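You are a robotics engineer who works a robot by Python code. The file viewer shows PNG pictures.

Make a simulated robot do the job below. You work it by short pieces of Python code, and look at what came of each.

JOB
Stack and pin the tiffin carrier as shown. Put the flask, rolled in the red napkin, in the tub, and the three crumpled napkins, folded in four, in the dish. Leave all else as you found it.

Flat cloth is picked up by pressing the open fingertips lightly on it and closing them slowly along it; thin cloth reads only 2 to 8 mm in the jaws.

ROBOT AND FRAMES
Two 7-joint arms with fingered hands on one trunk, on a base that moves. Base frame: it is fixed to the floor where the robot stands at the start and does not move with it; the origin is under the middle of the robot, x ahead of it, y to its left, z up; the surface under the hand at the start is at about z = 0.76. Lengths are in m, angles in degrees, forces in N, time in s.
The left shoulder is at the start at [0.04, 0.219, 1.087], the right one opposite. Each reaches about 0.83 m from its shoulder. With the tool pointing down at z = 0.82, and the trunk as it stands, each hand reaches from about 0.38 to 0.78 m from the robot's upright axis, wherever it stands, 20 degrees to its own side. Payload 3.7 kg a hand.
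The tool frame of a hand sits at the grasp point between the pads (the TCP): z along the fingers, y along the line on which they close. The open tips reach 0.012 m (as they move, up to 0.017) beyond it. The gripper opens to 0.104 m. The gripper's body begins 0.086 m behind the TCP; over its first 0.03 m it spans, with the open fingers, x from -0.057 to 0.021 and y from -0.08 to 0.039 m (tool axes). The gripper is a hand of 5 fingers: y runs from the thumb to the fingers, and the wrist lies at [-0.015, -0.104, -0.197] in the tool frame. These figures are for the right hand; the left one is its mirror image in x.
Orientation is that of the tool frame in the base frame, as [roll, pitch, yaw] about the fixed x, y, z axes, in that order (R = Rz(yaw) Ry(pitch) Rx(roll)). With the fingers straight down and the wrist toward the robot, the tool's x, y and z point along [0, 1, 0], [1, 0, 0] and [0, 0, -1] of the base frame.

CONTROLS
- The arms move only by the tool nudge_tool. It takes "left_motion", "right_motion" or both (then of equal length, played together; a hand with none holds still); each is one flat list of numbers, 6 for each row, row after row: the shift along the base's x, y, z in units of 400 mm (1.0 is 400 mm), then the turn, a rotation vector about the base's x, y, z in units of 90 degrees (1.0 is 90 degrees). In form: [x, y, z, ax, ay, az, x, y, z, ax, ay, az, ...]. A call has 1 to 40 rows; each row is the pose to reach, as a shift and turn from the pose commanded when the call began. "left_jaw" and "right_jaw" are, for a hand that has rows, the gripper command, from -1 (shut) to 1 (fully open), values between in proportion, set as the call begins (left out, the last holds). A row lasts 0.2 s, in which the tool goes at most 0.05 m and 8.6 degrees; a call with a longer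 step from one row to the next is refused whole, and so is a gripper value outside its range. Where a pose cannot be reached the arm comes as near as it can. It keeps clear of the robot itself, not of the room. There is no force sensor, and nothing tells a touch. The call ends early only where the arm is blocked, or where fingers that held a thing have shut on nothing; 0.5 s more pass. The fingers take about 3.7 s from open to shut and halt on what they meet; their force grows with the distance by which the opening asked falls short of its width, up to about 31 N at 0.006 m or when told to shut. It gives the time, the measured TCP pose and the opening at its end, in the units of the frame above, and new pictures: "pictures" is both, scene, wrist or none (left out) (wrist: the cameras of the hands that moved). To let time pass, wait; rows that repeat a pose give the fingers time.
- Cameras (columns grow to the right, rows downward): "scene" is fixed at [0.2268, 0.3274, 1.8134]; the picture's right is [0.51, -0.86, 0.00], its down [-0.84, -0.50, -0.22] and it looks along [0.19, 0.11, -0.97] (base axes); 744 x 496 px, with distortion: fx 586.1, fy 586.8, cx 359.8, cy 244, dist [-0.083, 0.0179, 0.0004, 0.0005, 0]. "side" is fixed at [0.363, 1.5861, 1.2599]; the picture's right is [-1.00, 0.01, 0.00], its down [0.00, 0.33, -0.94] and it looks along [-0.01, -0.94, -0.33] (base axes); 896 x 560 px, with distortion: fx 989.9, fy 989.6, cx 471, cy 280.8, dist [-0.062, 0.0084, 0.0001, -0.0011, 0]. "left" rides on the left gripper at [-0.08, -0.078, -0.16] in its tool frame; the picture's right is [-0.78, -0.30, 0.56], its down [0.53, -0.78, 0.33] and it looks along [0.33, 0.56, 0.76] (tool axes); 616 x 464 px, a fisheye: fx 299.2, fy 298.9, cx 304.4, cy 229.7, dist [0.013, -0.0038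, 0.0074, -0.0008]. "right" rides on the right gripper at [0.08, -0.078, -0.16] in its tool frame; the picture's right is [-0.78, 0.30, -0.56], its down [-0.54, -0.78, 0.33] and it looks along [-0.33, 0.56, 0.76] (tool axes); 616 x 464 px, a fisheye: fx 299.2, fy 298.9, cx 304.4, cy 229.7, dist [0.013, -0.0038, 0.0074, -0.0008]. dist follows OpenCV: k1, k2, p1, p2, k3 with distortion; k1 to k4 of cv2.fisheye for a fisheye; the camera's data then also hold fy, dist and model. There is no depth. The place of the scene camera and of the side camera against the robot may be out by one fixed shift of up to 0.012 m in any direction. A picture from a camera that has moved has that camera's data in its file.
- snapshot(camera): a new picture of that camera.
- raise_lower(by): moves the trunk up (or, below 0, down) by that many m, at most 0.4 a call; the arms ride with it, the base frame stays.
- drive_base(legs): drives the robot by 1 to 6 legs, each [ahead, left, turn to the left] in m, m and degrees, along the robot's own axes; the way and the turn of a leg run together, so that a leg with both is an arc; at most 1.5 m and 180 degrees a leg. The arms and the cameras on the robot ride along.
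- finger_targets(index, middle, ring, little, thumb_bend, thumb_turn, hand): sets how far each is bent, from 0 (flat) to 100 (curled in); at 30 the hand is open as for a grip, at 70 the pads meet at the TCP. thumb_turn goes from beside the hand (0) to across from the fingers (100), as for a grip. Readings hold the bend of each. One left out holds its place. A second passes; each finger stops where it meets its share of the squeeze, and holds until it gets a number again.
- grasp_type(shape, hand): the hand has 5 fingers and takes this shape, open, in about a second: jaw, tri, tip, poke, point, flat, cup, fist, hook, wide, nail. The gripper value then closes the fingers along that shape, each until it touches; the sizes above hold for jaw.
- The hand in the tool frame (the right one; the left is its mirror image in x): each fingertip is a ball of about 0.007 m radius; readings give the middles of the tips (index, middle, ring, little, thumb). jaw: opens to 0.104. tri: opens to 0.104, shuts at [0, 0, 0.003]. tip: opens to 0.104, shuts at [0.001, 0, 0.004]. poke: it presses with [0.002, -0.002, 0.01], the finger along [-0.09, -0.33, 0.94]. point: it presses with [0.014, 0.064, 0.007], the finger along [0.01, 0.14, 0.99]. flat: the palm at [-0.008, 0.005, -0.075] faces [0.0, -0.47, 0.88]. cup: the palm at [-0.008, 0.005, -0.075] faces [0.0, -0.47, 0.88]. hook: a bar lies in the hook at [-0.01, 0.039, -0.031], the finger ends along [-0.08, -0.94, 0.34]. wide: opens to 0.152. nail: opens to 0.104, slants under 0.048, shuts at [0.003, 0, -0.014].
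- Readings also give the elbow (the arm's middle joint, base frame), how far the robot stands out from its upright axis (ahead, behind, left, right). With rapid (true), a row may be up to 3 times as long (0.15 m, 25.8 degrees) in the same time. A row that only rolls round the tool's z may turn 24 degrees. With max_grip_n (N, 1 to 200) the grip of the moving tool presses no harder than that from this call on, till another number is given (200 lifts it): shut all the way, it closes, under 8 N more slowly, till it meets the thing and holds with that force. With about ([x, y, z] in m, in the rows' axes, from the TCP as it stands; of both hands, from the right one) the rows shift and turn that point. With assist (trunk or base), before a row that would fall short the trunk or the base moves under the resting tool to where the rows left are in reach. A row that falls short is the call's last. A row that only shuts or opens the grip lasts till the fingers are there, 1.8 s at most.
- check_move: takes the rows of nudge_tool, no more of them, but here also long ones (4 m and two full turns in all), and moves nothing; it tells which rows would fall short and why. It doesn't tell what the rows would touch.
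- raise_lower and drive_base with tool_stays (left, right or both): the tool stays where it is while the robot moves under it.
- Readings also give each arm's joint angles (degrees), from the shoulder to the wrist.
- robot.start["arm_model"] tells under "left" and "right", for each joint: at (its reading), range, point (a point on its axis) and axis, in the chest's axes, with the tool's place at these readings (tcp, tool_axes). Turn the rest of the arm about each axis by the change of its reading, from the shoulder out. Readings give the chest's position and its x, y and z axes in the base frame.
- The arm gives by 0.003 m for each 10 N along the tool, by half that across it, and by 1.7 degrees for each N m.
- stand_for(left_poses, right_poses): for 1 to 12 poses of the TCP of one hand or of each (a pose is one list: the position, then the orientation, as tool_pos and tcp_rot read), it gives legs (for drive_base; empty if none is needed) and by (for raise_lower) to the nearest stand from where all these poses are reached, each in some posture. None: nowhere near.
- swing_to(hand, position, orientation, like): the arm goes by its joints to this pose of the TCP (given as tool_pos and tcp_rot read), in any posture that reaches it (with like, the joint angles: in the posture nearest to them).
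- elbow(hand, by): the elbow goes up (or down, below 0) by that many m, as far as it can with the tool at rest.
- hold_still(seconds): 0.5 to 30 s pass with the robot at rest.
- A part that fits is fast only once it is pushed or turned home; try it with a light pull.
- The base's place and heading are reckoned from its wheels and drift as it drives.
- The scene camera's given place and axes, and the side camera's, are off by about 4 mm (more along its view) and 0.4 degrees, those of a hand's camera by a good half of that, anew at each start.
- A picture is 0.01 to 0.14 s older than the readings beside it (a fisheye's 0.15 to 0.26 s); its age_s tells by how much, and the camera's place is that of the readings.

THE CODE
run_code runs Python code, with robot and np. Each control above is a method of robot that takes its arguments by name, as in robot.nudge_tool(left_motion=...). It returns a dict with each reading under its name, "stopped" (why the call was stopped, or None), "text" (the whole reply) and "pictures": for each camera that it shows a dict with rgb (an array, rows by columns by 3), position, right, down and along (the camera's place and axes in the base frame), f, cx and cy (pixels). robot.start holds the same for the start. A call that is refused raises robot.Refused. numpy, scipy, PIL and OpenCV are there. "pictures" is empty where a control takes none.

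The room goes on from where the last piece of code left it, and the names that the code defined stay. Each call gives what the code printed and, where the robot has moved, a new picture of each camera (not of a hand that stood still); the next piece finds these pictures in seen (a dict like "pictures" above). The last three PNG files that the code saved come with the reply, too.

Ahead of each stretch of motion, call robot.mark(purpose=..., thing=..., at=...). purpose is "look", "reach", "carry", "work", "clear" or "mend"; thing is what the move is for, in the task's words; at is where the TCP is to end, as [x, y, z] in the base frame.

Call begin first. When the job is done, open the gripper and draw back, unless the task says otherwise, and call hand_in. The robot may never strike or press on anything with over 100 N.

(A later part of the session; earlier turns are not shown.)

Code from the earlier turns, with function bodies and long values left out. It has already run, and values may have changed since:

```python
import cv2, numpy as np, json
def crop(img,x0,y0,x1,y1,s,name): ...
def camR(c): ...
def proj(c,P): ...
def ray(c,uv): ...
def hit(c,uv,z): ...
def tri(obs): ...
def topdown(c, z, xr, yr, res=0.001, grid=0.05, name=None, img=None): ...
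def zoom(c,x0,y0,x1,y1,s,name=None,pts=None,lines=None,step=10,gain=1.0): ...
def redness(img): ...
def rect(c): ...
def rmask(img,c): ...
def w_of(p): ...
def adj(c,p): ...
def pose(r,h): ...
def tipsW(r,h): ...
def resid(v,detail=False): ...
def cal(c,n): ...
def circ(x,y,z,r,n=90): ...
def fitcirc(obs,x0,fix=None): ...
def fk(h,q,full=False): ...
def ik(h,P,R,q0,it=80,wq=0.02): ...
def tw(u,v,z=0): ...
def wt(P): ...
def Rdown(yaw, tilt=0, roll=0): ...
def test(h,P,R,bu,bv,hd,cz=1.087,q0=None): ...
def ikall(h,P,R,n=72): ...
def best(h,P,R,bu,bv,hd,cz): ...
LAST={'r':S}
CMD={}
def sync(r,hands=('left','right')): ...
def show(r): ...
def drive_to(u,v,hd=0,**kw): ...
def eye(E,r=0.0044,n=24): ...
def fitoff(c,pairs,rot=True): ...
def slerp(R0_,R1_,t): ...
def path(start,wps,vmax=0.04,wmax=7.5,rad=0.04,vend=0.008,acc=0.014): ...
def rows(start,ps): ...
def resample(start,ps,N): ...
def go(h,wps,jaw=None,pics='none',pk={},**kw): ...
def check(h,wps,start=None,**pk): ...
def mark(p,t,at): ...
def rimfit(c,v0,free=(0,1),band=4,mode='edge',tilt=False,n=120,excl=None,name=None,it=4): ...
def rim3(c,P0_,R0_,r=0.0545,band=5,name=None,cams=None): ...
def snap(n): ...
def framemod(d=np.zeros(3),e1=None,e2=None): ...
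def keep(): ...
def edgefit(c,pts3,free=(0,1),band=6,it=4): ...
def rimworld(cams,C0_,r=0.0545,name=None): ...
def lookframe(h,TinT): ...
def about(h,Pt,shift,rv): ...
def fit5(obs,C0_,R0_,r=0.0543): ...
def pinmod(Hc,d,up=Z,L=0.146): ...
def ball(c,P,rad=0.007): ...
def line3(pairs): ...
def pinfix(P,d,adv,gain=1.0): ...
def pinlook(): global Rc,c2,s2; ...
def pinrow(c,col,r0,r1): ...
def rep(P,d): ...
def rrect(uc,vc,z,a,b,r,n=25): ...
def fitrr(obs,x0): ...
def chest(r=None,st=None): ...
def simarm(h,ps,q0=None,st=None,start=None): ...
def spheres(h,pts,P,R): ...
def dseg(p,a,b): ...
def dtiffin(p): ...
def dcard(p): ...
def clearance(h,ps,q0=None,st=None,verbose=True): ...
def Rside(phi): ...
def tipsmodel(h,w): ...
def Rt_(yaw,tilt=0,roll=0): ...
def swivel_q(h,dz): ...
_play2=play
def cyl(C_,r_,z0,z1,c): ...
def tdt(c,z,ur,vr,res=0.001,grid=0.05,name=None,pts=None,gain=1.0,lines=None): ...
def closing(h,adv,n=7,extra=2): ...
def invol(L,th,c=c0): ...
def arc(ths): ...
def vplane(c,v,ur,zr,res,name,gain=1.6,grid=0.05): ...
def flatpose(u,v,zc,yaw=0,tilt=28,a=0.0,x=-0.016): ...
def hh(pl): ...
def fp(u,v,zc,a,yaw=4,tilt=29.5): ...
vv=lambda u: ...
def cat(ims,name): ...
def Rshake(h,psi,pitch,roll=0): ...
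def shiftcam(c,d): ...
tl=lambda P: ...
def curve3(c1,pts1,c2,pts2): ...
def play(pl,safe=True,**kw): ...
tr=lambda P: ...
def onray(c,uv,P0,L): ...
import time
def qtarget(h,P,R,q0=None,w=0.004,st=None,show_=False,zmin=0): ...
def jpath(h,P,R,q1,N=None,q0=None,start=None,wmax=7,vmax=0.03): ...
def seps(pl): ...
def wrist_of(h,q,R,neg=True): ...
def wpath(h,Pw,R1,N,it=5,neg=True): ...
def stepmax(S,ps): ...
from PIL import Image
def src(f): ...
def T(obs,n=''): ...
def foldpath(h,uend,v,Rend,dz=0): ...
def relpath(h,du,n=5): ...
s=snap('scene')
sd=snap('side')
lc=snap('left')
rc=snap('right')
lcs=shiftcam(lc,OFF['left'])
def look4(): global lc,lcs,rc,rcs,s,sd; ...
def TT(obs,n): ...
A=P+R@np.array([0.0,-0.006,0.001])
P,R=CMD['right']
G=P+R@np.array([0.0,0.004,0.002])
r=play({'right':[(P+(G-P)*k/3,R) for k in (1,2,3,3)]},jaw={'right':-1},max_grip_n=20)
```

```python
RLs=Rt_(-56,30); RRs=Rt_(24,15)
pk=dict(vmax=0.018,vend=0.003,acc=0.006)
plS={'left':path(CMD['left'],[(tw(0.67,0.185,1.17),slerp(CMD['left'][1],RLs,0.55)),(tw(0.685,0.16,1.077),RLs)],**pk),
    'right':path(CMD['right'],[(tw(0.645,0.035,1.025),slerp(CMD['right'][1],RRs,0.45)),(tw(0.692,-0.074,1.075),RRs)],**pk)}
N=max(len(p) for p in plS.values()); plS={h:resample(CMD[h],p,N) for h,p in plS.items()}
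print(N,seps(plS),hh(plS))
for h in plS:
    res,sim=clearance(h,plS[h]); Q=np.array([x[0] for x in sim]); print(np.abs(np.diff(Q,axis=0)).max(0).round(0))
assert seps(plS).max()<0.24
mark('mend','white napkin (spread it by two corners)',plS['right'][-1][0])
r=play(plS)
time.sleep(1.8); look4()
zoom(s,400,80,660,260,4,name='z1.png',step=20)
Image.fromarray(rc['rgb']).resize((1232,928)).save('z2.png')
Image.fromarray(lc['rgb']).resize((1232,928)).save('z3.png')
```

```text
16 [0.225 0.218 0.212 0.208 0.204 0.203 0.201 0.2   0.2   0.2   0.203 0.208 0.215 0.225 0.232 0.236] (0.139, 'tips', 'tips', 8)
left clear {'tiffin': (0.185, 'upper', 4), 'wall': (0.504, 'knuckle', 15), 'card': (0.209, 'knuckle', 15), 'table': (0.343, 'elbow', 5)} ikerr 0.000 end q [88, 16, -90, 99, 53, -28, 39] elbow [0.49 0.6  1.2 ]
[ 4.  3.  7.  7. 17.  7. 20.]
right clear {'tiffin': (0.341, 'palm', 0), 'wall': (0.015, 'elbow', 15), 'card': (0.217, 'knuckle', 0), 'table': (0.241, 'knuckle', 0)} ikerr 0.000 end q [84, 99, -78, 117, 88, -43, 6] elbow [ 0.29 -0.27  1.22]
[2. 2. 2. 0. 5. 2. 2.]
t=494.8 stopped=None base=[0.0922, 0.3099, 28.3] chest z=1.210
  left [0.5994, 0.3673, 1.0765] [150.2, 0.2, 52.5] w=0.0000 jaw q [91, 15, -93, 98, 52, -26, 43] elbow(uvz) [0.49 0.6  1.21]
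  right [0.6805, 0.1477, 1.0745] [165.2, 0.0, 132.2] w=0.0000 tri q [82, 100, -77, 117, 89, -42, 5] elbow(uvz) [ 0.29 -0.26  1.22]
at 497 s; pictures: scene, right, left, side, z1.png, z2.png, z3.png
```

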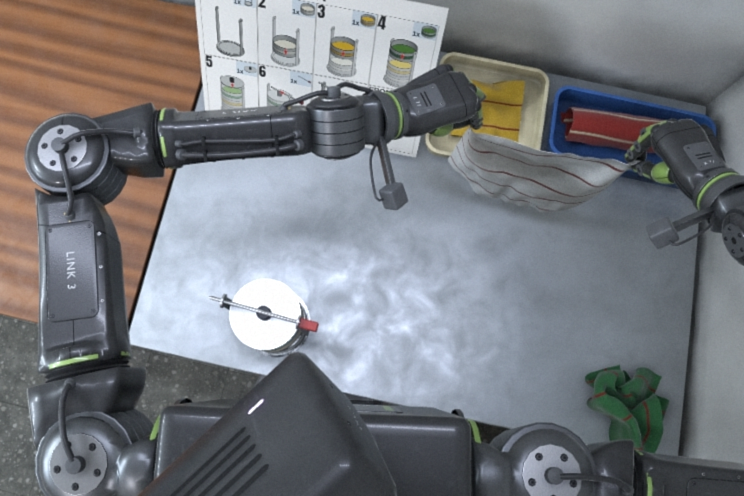

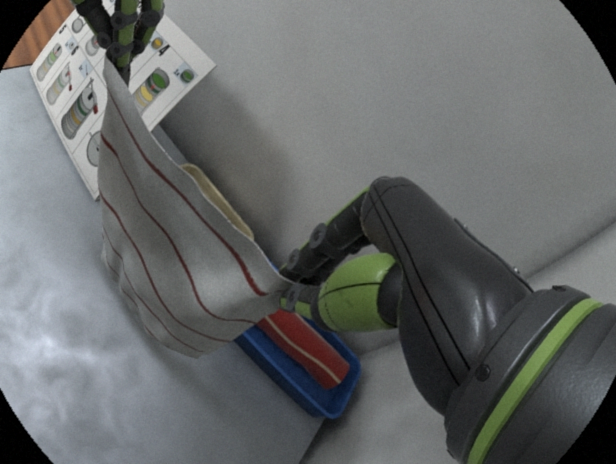

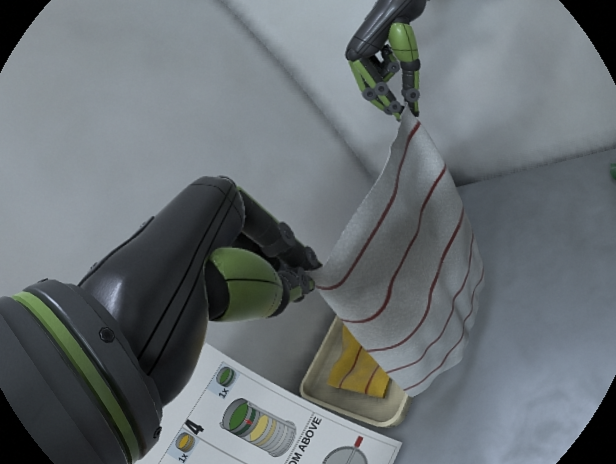

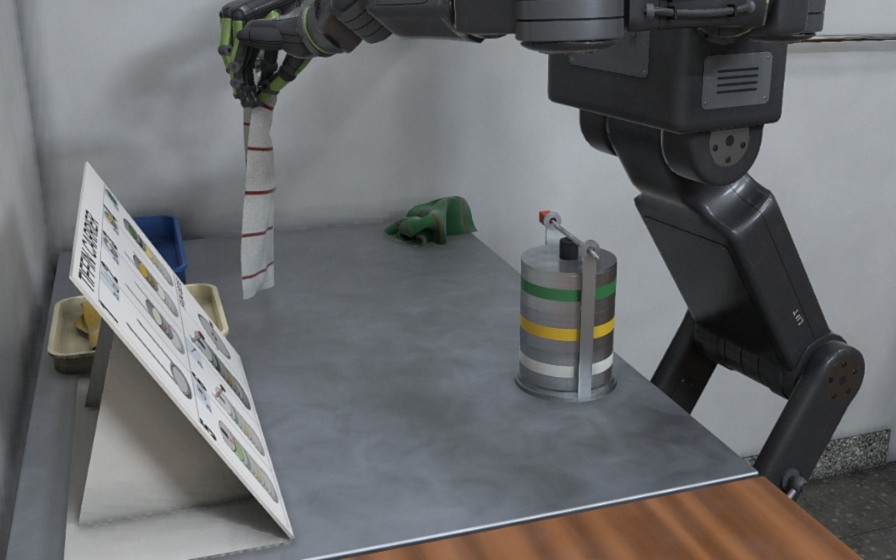

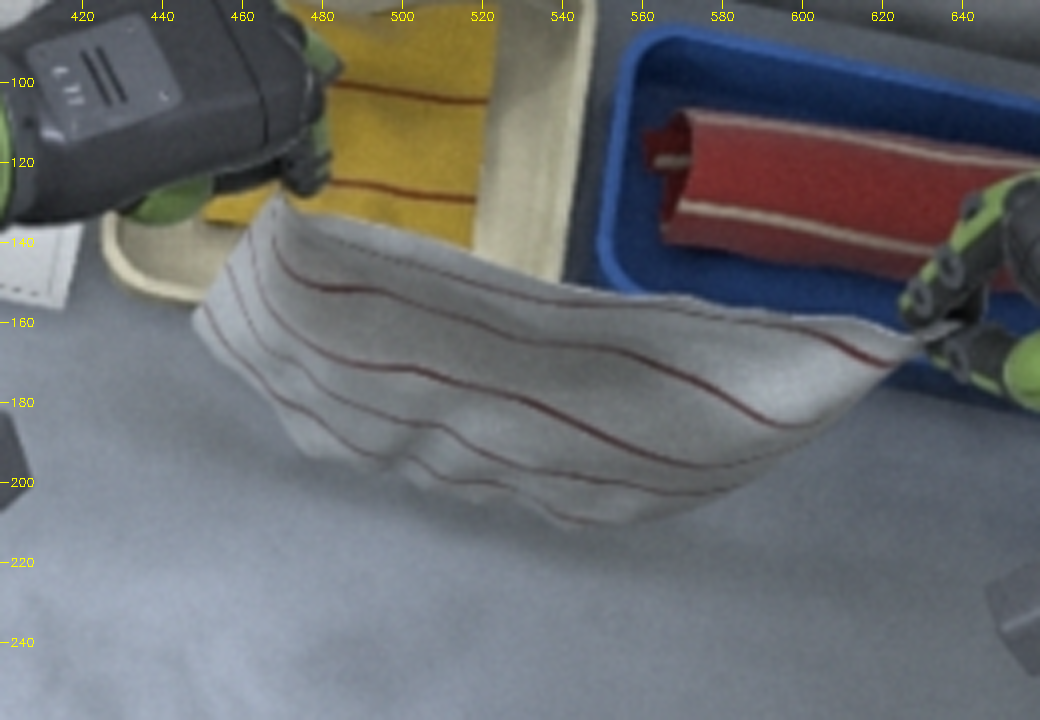

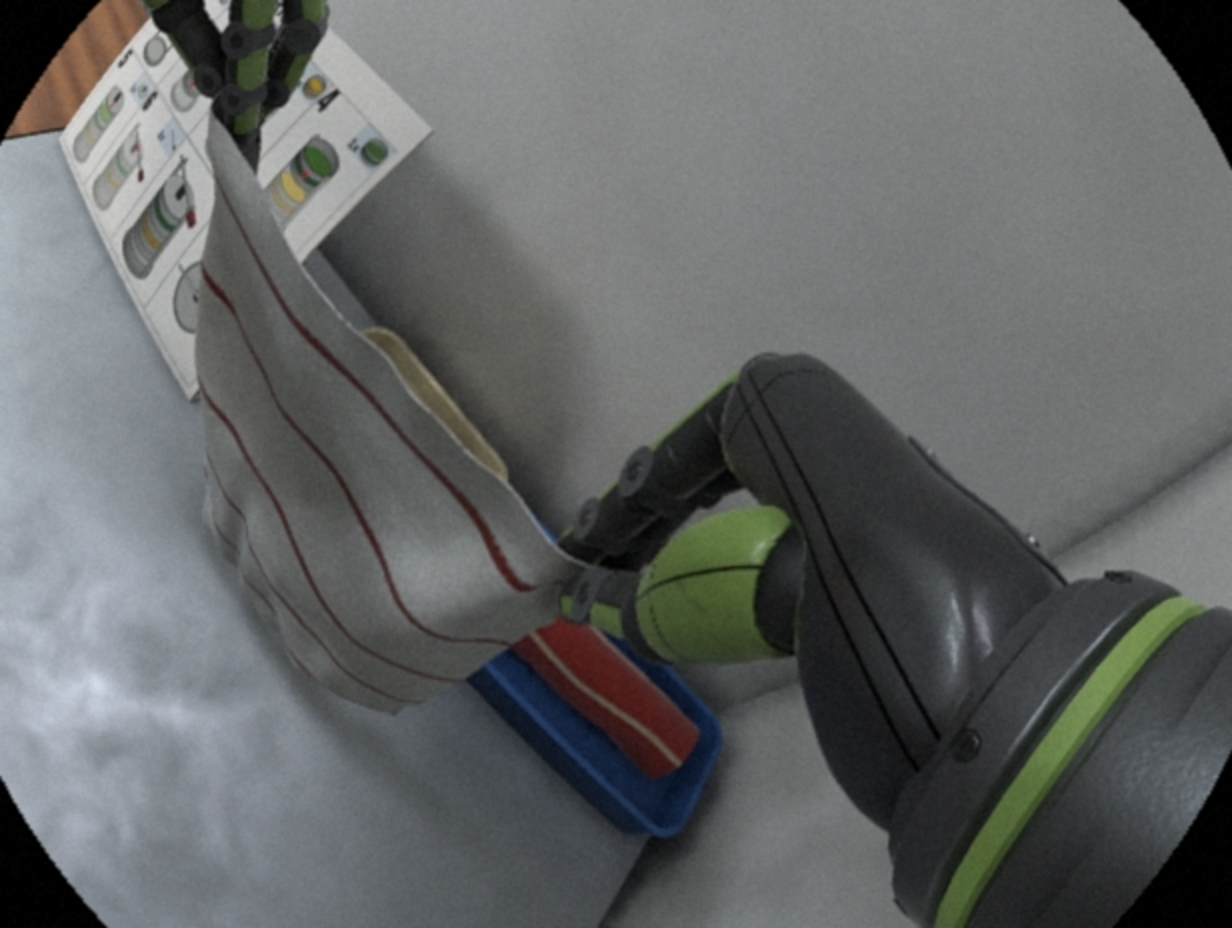

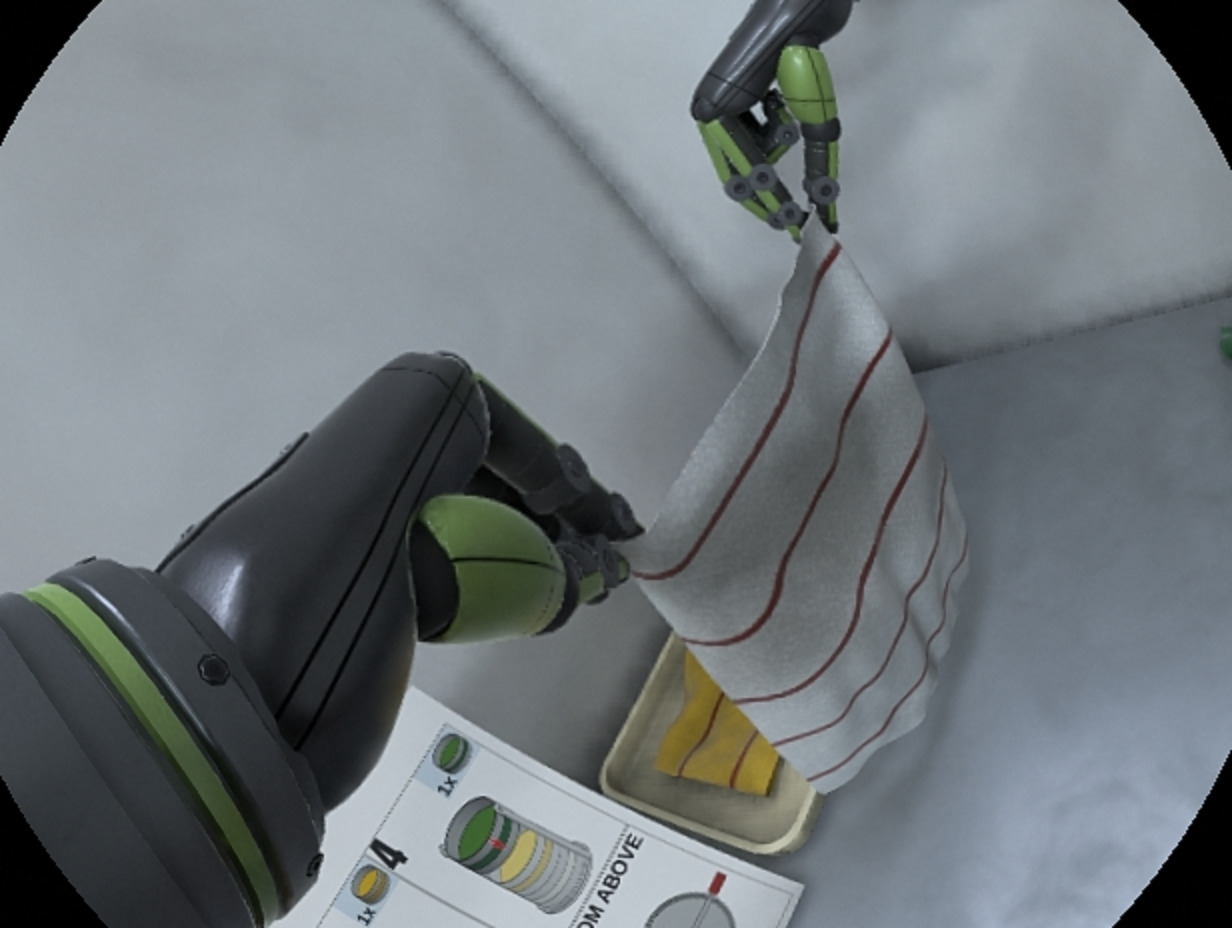

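```python
vl,vr=0.150,-0.093
way=[(0.714,1.058),(0.718,1.036),(0.702,1.010),(0.656,0.972),(0.568,0.876)]
RLa=[Rt_(-54,26),Rt_(-53,23),Rt_(-52,20),Rt_(-51,15),Rt_(-50,8)]
RRa=[Rt_(22,13),Rt_(20,12),Rt_(19,10),Rt_(18,7),Rt_(16,3)]
pk=dict(vmax=0.014,vend=0.004,acc=0.004,rad=0.015)
pR=path(CMD['right'],[(tw(u,vr,z),R_) for (u,z),R_ in zip(way,RRa)],**pk)
pL=path(CMD['left'],[(tw(u-0.008,vl,z+0.002),R_) for (u,z),R_ in zip(way,RLa)],**pk)
pl={'left':pL,'right':pR}
print(len(pL),len(pR),seps(pl),hh(pl))
for h in pl: clearance(h,pl[h])
mark('work','white napkin (lay it down for the first fold)',pR[-1][0])
r=play(pl)
time.sleep(0.3); look4()
tdt(s,0.761,(0.45,0.85),(-0.2,0.25),res=0.0005,name='z1.png')
zoom(sd,200,170,420,340,5,name='z2.png',step=20,gain=1.3)
```

```text
21 21 [0.239 0.242 0.245 0.245 0.245 0.245 0.245 0.245 0.245 0.245 0.245 0.245 0.245 0.245 0.245 0.245 0.245 0.245 0.245 0.245 0.245] (0.177, 'tips', 'tips', 0)
left clear {'tiffin': (0.106, 'wrist', 20), 'wall': (0.472, 'knuckle', 20), 'card': (0.168, 'knuckle', 4), 'table': (0.169, 'knuckle', 20)} ikerr 0.000 end q [75, 6, -105, 106, 31, -51, 62] elbow [0.49 0.55 1.12]
right clear {'tiffin': (0.346, 'cam', 20), 'wall': (0.014, 'elbow', 14), 'card': (0.34, 'knuckle', 5), 'table': (0.166, 'knuckle', 20)} ikerr 0.000 end q [73, 107, -110, 128, 38, -24, 45] elbow [ 0.25 -0.27  1.22]
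t=503.1 stopped=None base=[0.0923, 0.3099, 28.3] chest z=1.211
  left [0.4846, 0.3184, 0.8774] [172.1, 0.0, 58.3] w=0.0000 jaw q [74, 6, -105, 106, 31, -51, 62] elbow(uvz) [0.49 0.55 1.12]
  right [0.569, 0.0907, 0.8759] [177.0, -0.2, 124.4] w=0.0000 tri q [74, 107, -110, 127, 39, -24, 44] elbow(uvz) [ 0.25 -0.26  1.23]
at 504 s; pictures: scene, right, left, side, z1.png, z2.png
```

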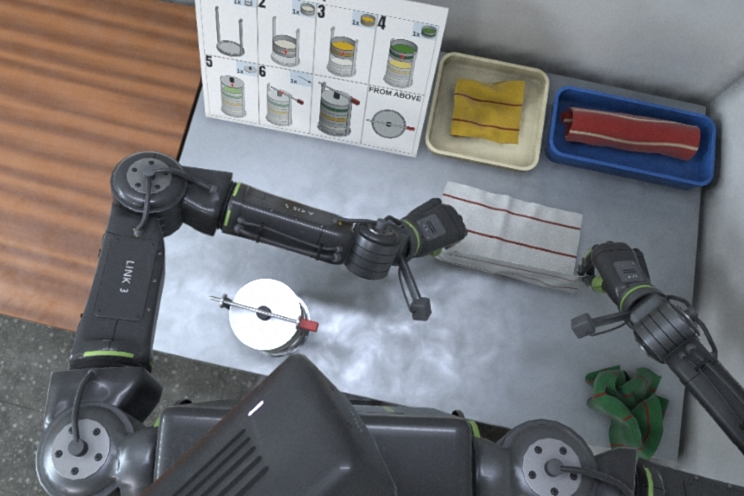

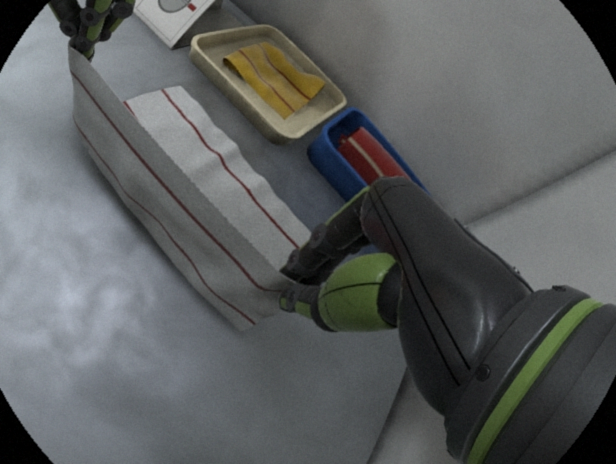

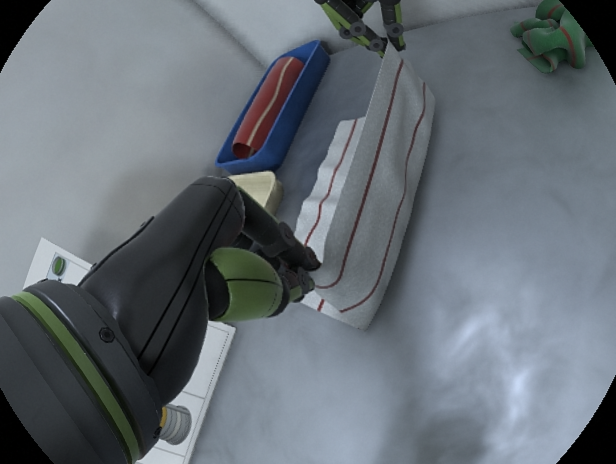

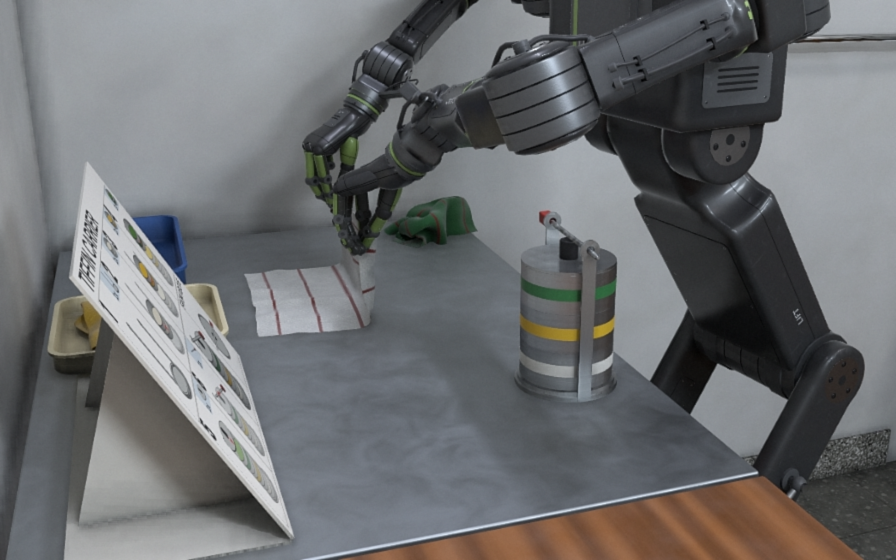

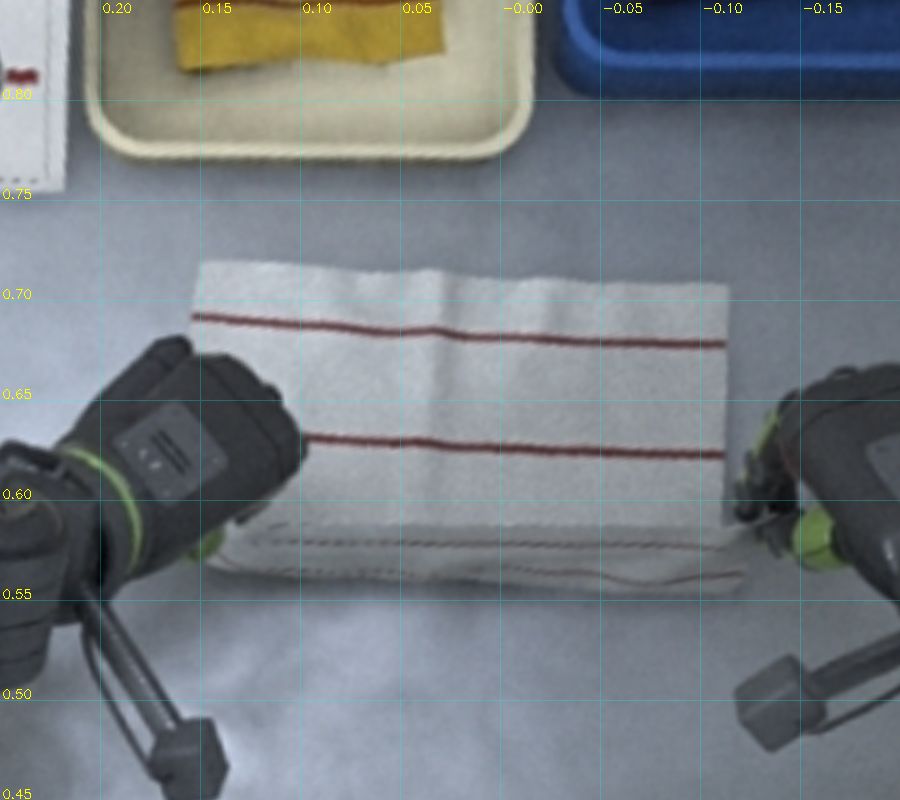

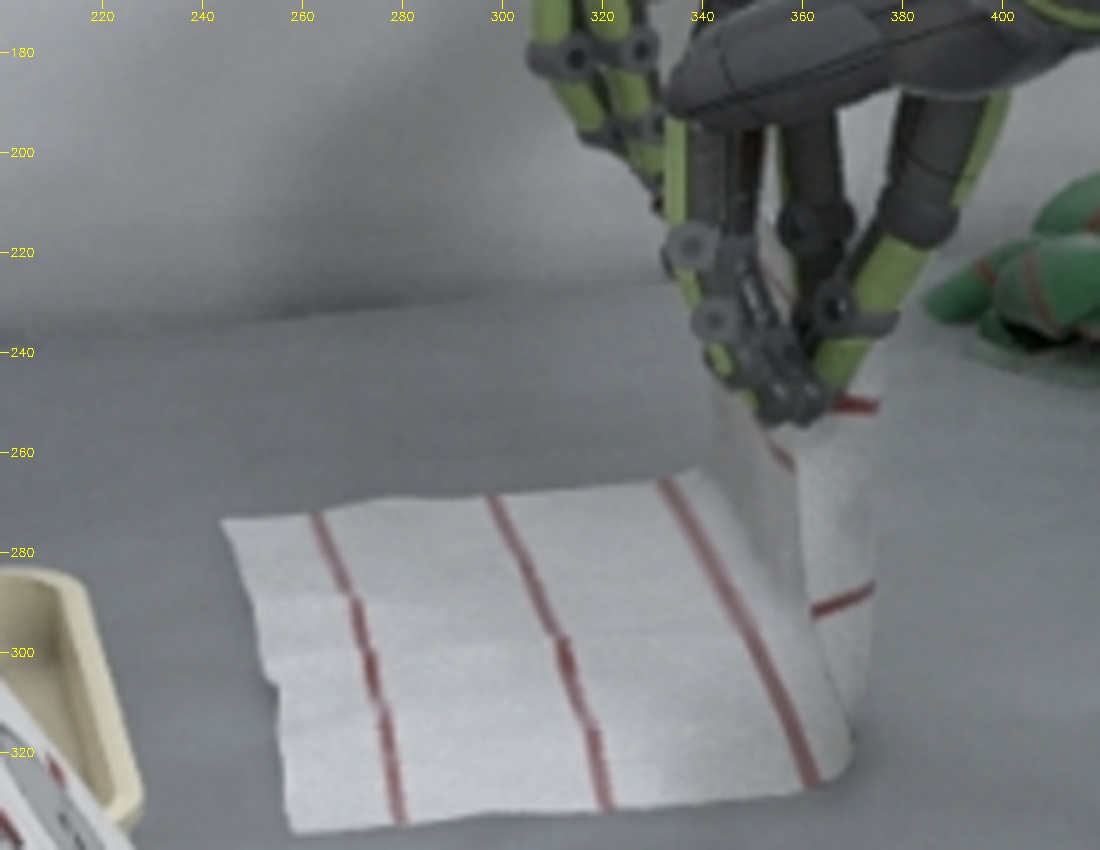

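```python
pl={'left':foldpath('left',0.684,0.141,Rt_(-50,8),0.004),'right':foldpath('right',0.686,-0.102,Rt_(16,3),0.001)}
print(seps(pl))
mark('work','white napkin (first fold)',pl['right'][-1][0])
r=play(pl)
time.sleep(0.3); look4()
tdt(s,0.763,(0.5,0.8),(-0.2,0.25),res=0.0005,name='z1.png')
zoom(sd,200,220,380,360,6,name='z2.png',step=20,gain=1.3)
```

```text
[0.245 0.245 0.245 0.245 0.245 0.245 0.245 0.245 0.245 0.245 0.245 0.245 0.245]
t=507.6 stopped=None base=[0.0922, 0.3099, 28.3] chest z=1.210
  left [0.6054, 0.3492, 0.785] [171.9, 0.2, 58.5] w=0.0000 jaw q [63, -4, -100, 64, 48, -29, 28] elbow(uvz) [0.47 0.49 1.07]
  right [0.683, 0.1194, 0.7822] [177.2, 0.2, 124.5] w=0.0000 tri q [64, 80, -108, 96, 32, -14, 57] elbow(uvz) [ 0.38 -0.24  1.17]
at 508 s; pictures: scene, right, left, side, z1.png, z2.png
```

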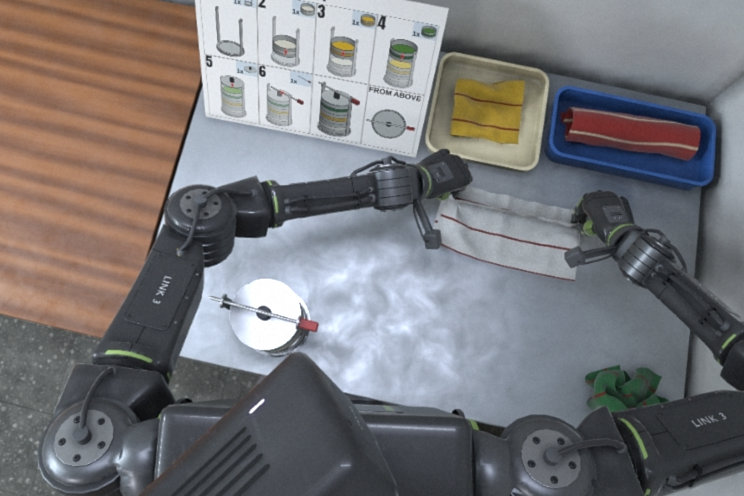

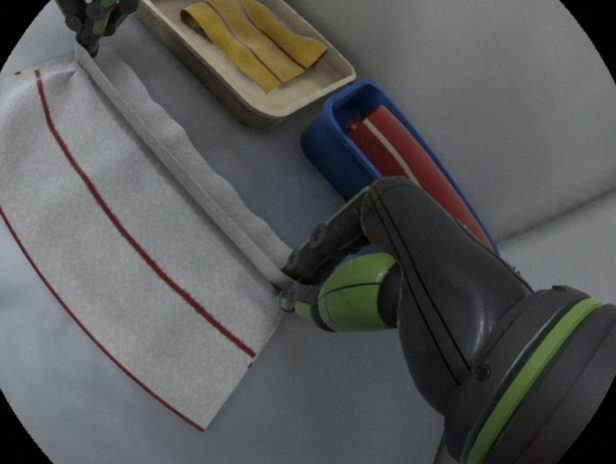

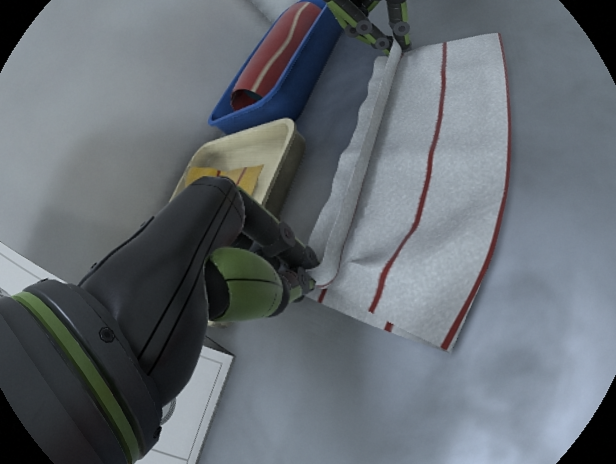

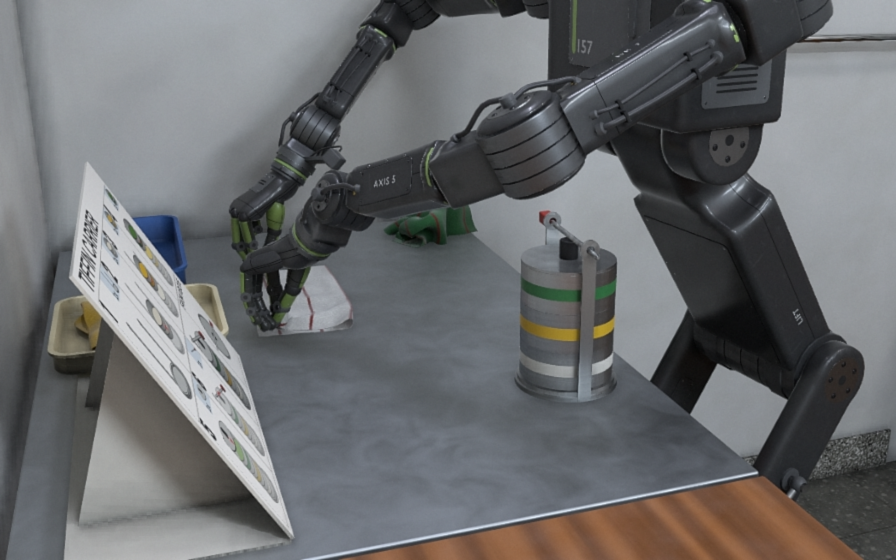

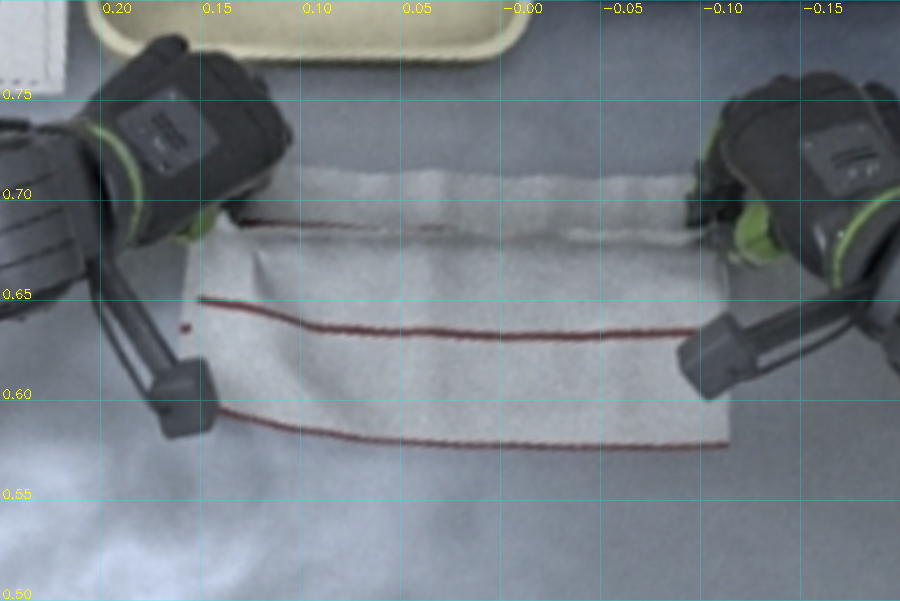

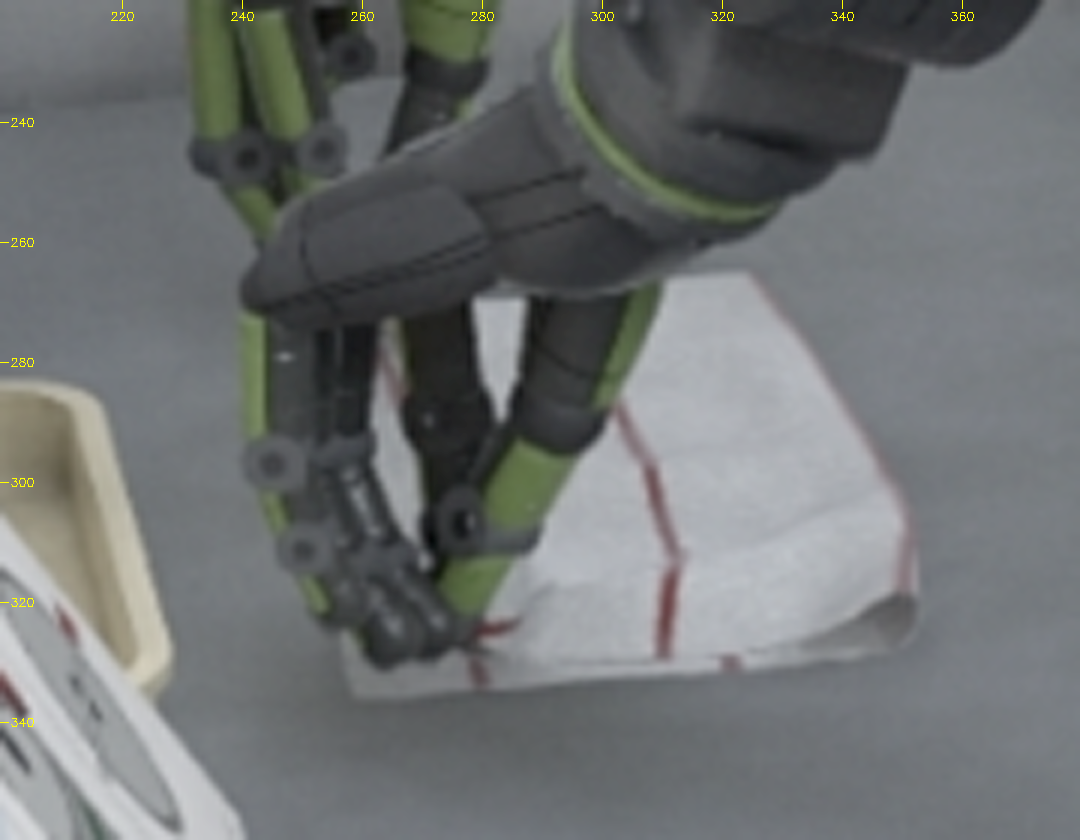

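```python
pl={'left':relpath('left',0.016),'right':relpath('right',0.018)}
mark('clear','white napkin (let go of the folded edge)',pl['right'][-1][0])
r=play(pl,jaw={'left':0.03/0.052-1,'right':0.03/0.052-1})
time.sleep(0.3); look4()
tdt(s,0.763,(0.5,0.8),(-0.2,0.25),res=0.0005,name='z1.png')
zoom(sd,200,220,380,360,6,name='z2.png',step=20,gain=1.3)
```

```text
t=510.2 stopped=None base=[0.0922, 0.3099, 28.3] chest z=1.210
  left [0.6281, 0.357, 0.8443] [172.1, 0.0, 58.5] w=0.0281 jaw q [66, -3, -91, 66, 54, -37, 19] elbow(uvz) [0.48 0.5  1.08]
  right [0.7081, 0.1276, 0.8421] [177.1, 0.1, 124.4] w=0.0281 tri q [88, 82, -122, 99, 59, -19, 33] elbow(uvz) [ 0.38 -0.24  1.2 ]
at 510 s; pictures: scene, right, left, side, z1.png, z2.png
```

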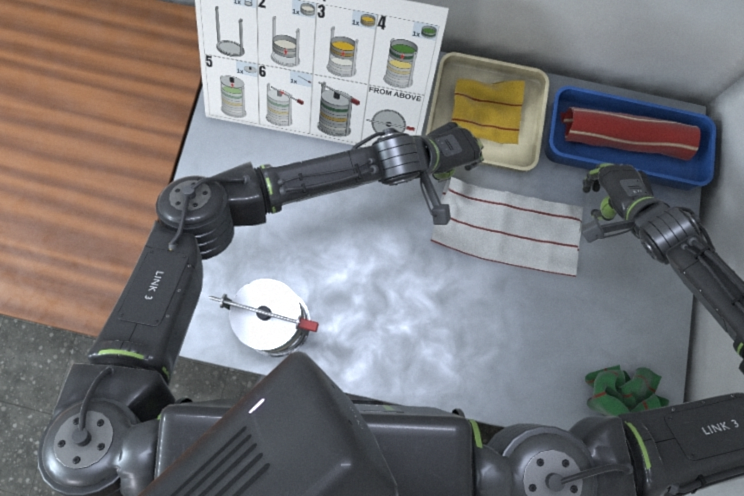

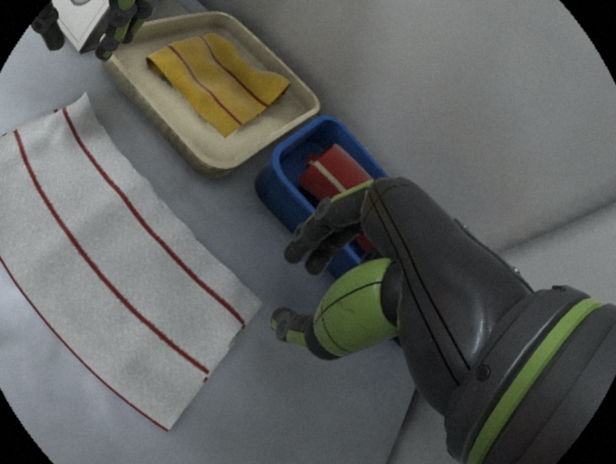

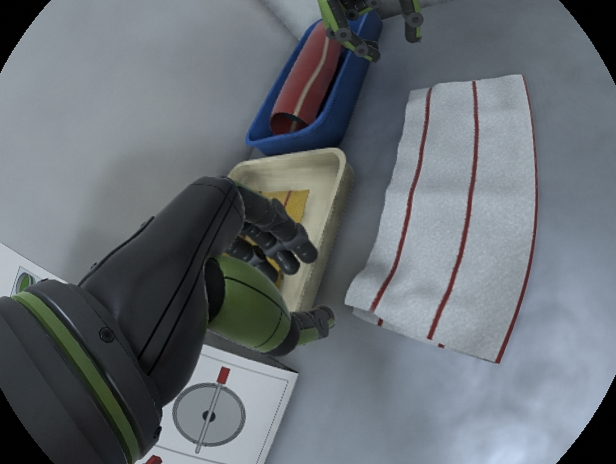

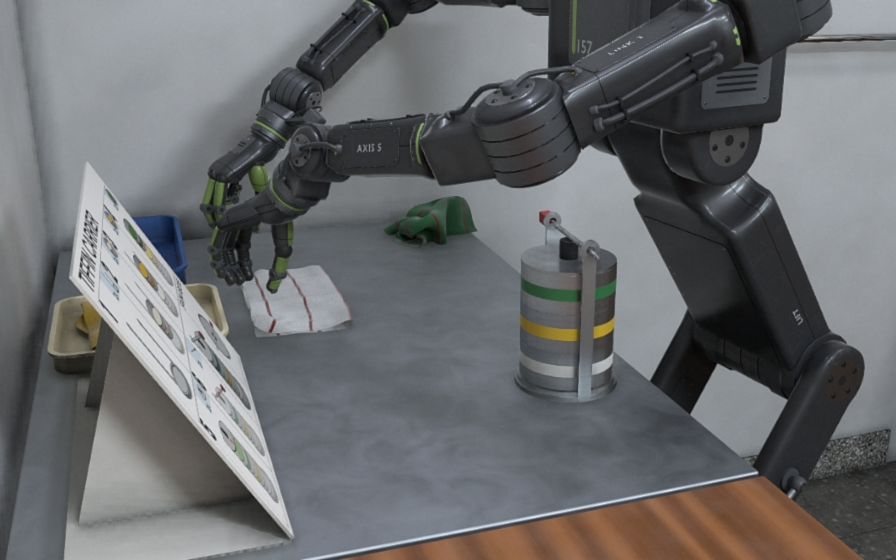

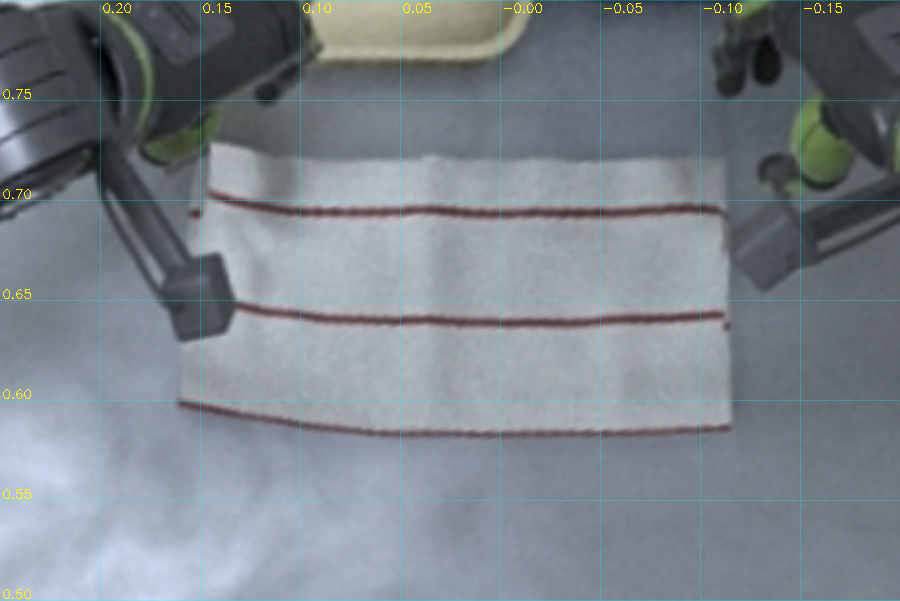

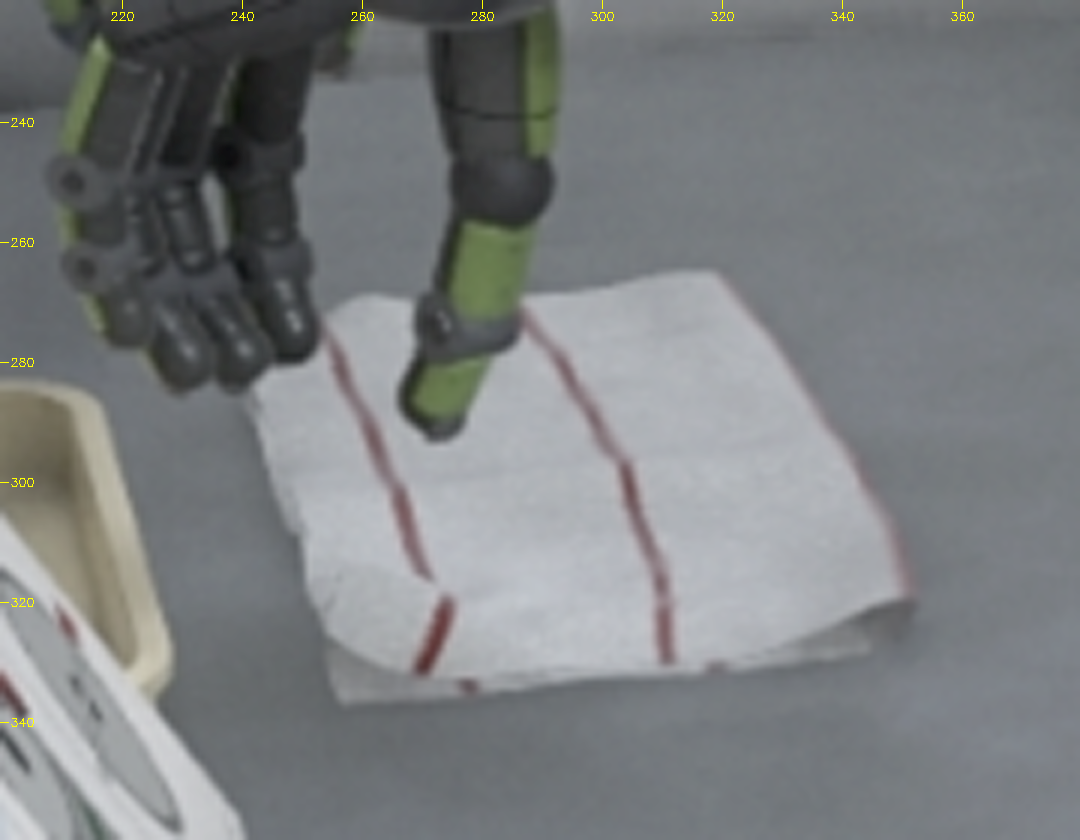

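```python
look4()
a=tdt(s,0.763,(0.25,1.02),(-0.36,0.36),res=0.001,name='a.png')
Image.fromarray(sd['rgb']).save('b.png')
cat([lc['rgb'],rc['rgb']],'c.png')
for h in ['left','right']: print(h, wt(CMD[h][0]))
```

```text
left [0.708 0.141 0.845]
right [ 0.712 -0.102  0.842]
at 510 s; pictures: a.png, b.png, c.png
```

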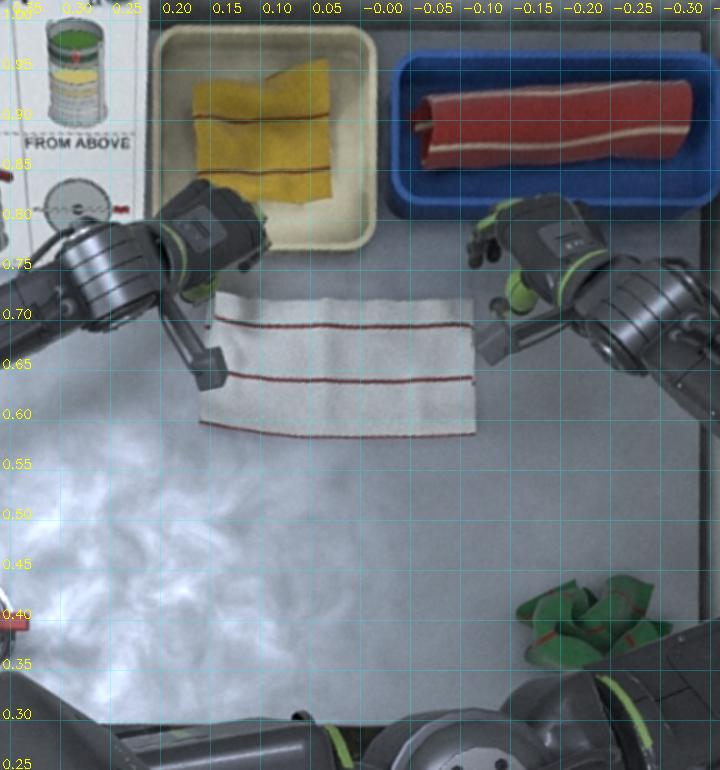

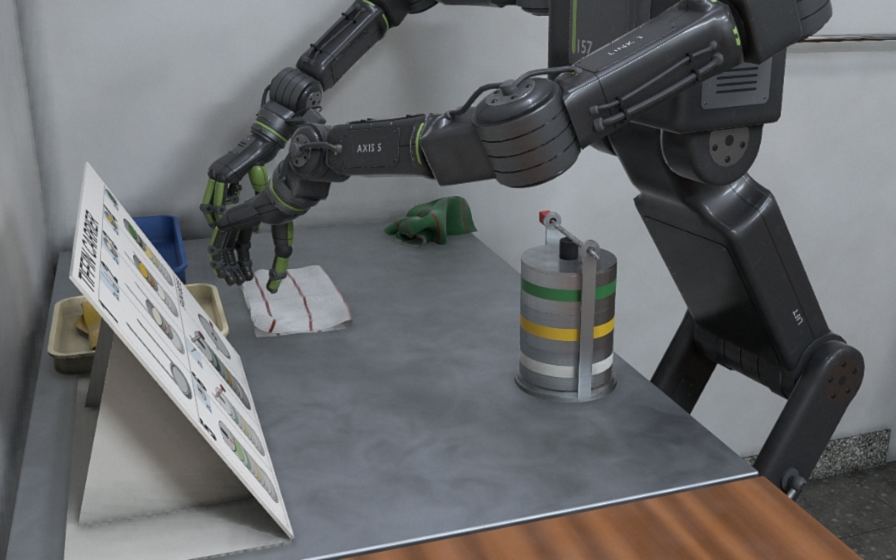

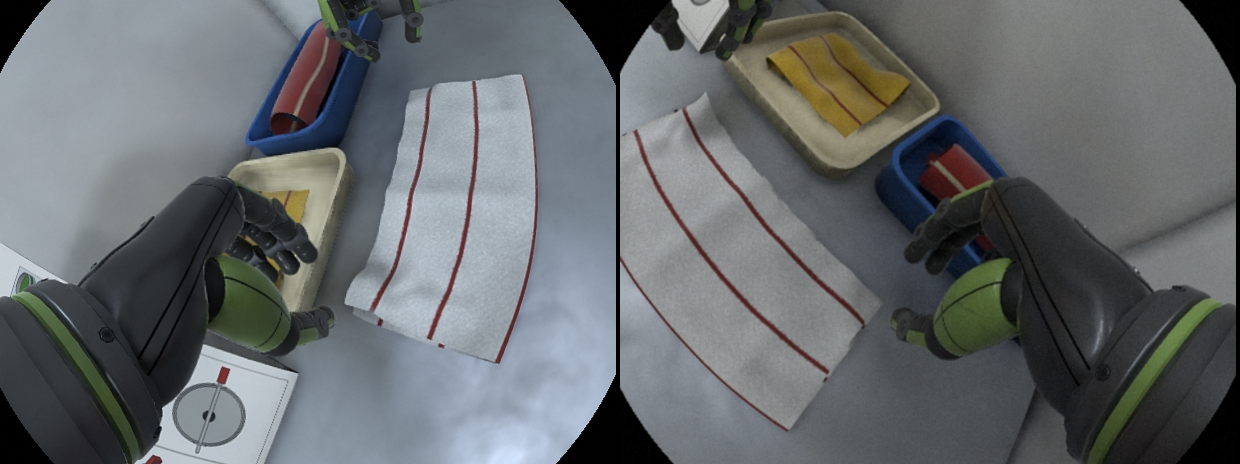

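```python
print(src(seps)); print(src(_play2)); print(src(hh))
pl={'left':path(CMD['left'],[(tw(0.68,0.19,0.93),Rt_(-45,12)),(tw(0.59,0.31,1.06),Rt_(-35,20))]),
    'right':path(CMD['right'],[(tw(0.69,-0.06,0.85),Rt_(45,3)),(tw(0.656,0.022,0.83),Rt_(89,2)),(tw(0.656,0.022,0.797),Rt_(89,2))],vmax=0.03)}
print(len(pl['left']),len(pl['right']))
for h in pl: print(h,clearance(h,pl[h],verbose=False)[0])
print(hh(pl))
r=LAST['r']; print(r['right_fingertips'])
```

```text
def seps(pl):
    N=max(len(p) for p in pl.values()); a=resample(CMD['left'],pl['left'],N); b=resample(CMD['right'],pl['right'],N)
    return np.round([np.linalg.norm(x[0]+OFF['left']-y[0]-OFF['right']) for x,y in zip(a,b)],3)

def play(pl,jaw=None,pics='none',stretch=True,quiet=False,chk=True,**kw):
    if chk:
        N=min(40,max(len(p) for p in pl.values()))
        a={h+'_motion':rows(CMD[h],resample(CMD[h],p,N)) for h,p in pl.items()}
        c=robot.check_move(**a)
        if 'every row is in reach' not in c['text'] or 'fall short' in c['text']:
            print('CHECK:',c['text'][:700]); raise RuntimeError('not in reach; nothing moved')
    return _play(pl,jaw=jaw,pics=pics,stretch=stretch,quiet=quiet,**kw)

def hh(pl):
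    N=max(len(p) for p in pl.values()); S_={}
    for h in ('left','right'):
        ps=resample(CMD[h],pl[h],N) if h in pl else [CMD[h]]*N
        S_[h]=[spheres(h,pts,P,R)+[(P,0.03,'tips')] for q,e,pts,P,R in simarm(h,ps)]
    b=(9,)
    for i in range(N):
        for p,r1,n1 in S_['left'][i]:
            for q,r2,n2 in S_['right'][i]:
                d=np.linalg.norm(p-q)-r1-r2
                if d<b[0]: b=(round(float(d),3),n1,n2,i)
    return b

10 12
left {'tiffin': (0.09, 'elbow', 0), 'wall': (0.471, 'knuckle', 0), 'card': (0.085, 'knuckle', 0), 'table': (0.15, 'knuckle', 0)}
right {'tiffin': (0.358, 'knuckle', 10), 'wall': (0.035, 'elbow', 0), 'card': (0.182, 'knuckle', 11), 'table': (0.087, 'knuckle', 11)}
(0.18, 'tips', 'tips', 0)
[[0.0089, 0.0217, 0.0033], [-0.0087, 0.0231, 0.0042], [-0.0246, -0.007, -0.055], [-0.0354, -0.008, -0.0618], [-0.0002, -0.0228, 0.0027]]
at 510 s; pictures: none, as the robot has not moved
```

```python
mark('reach','white napkin',tw(0.656,0.022,0.797))
r=play(pl,jaw={'right':0.08/0.052-1})
look4()
print(r['right_fingertips'], [np.round(wt(p),4) for p in tipsW(r,'right')])
a=tdt(s,0.763,(0.55,0.78),(-0.16,0.2),res=0.0006)
b=tdt(rc,0.763,(0.55,0.78),(-0.16,0.2),res=0.0006)
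c=tdt(lcs,0.763,(0.55,0.78),(-0.16,0.2),res=0.0006)
cat([a,b,c],'a.png')
cat([lc['rgb'],rc['rgb']],'c.png')
```

```text
t=513.1 stopped=None base=[0.0923, 0.3099, 28.3] chest z=1.211
  left [0.4631, 0.4797, 1.0599] [160.3, -0.1, 73.5] w=0.0281 jaw q [74, 36, -74, 133, 41, -67, 54] elbow(uvz) [0.41 0.7  1.14]
  right [0.6156, 0.2279, 0.7968] [178.1, 0.1, -162.6] w=0.0817 tri q [73, 66, -109, 85, 135, -43, -91] elbow(uvz) [ 0.45 -0.2   1.16]
[[0.0088, 0.0476, 0.0044], [-0.0089, 0.0471, 0.0045], [-0.0246, -0.007, -0.055], [-0.0354, -0.008, -0.0618], [-0.0001, -0.0487, 0.0029]] [array([0.6481, 0.0698, 0.794 ]), array([0.6658, 0.069 , 0.7939]), array([0.6804, 0.0127, 0.8516]), array([0.6912, 0.0113, 0.8584]), array([ 0.6553, -0.0266,  0.7923])]
at 513 s; pictures: scene, right, left, side, a.png, c.png
```

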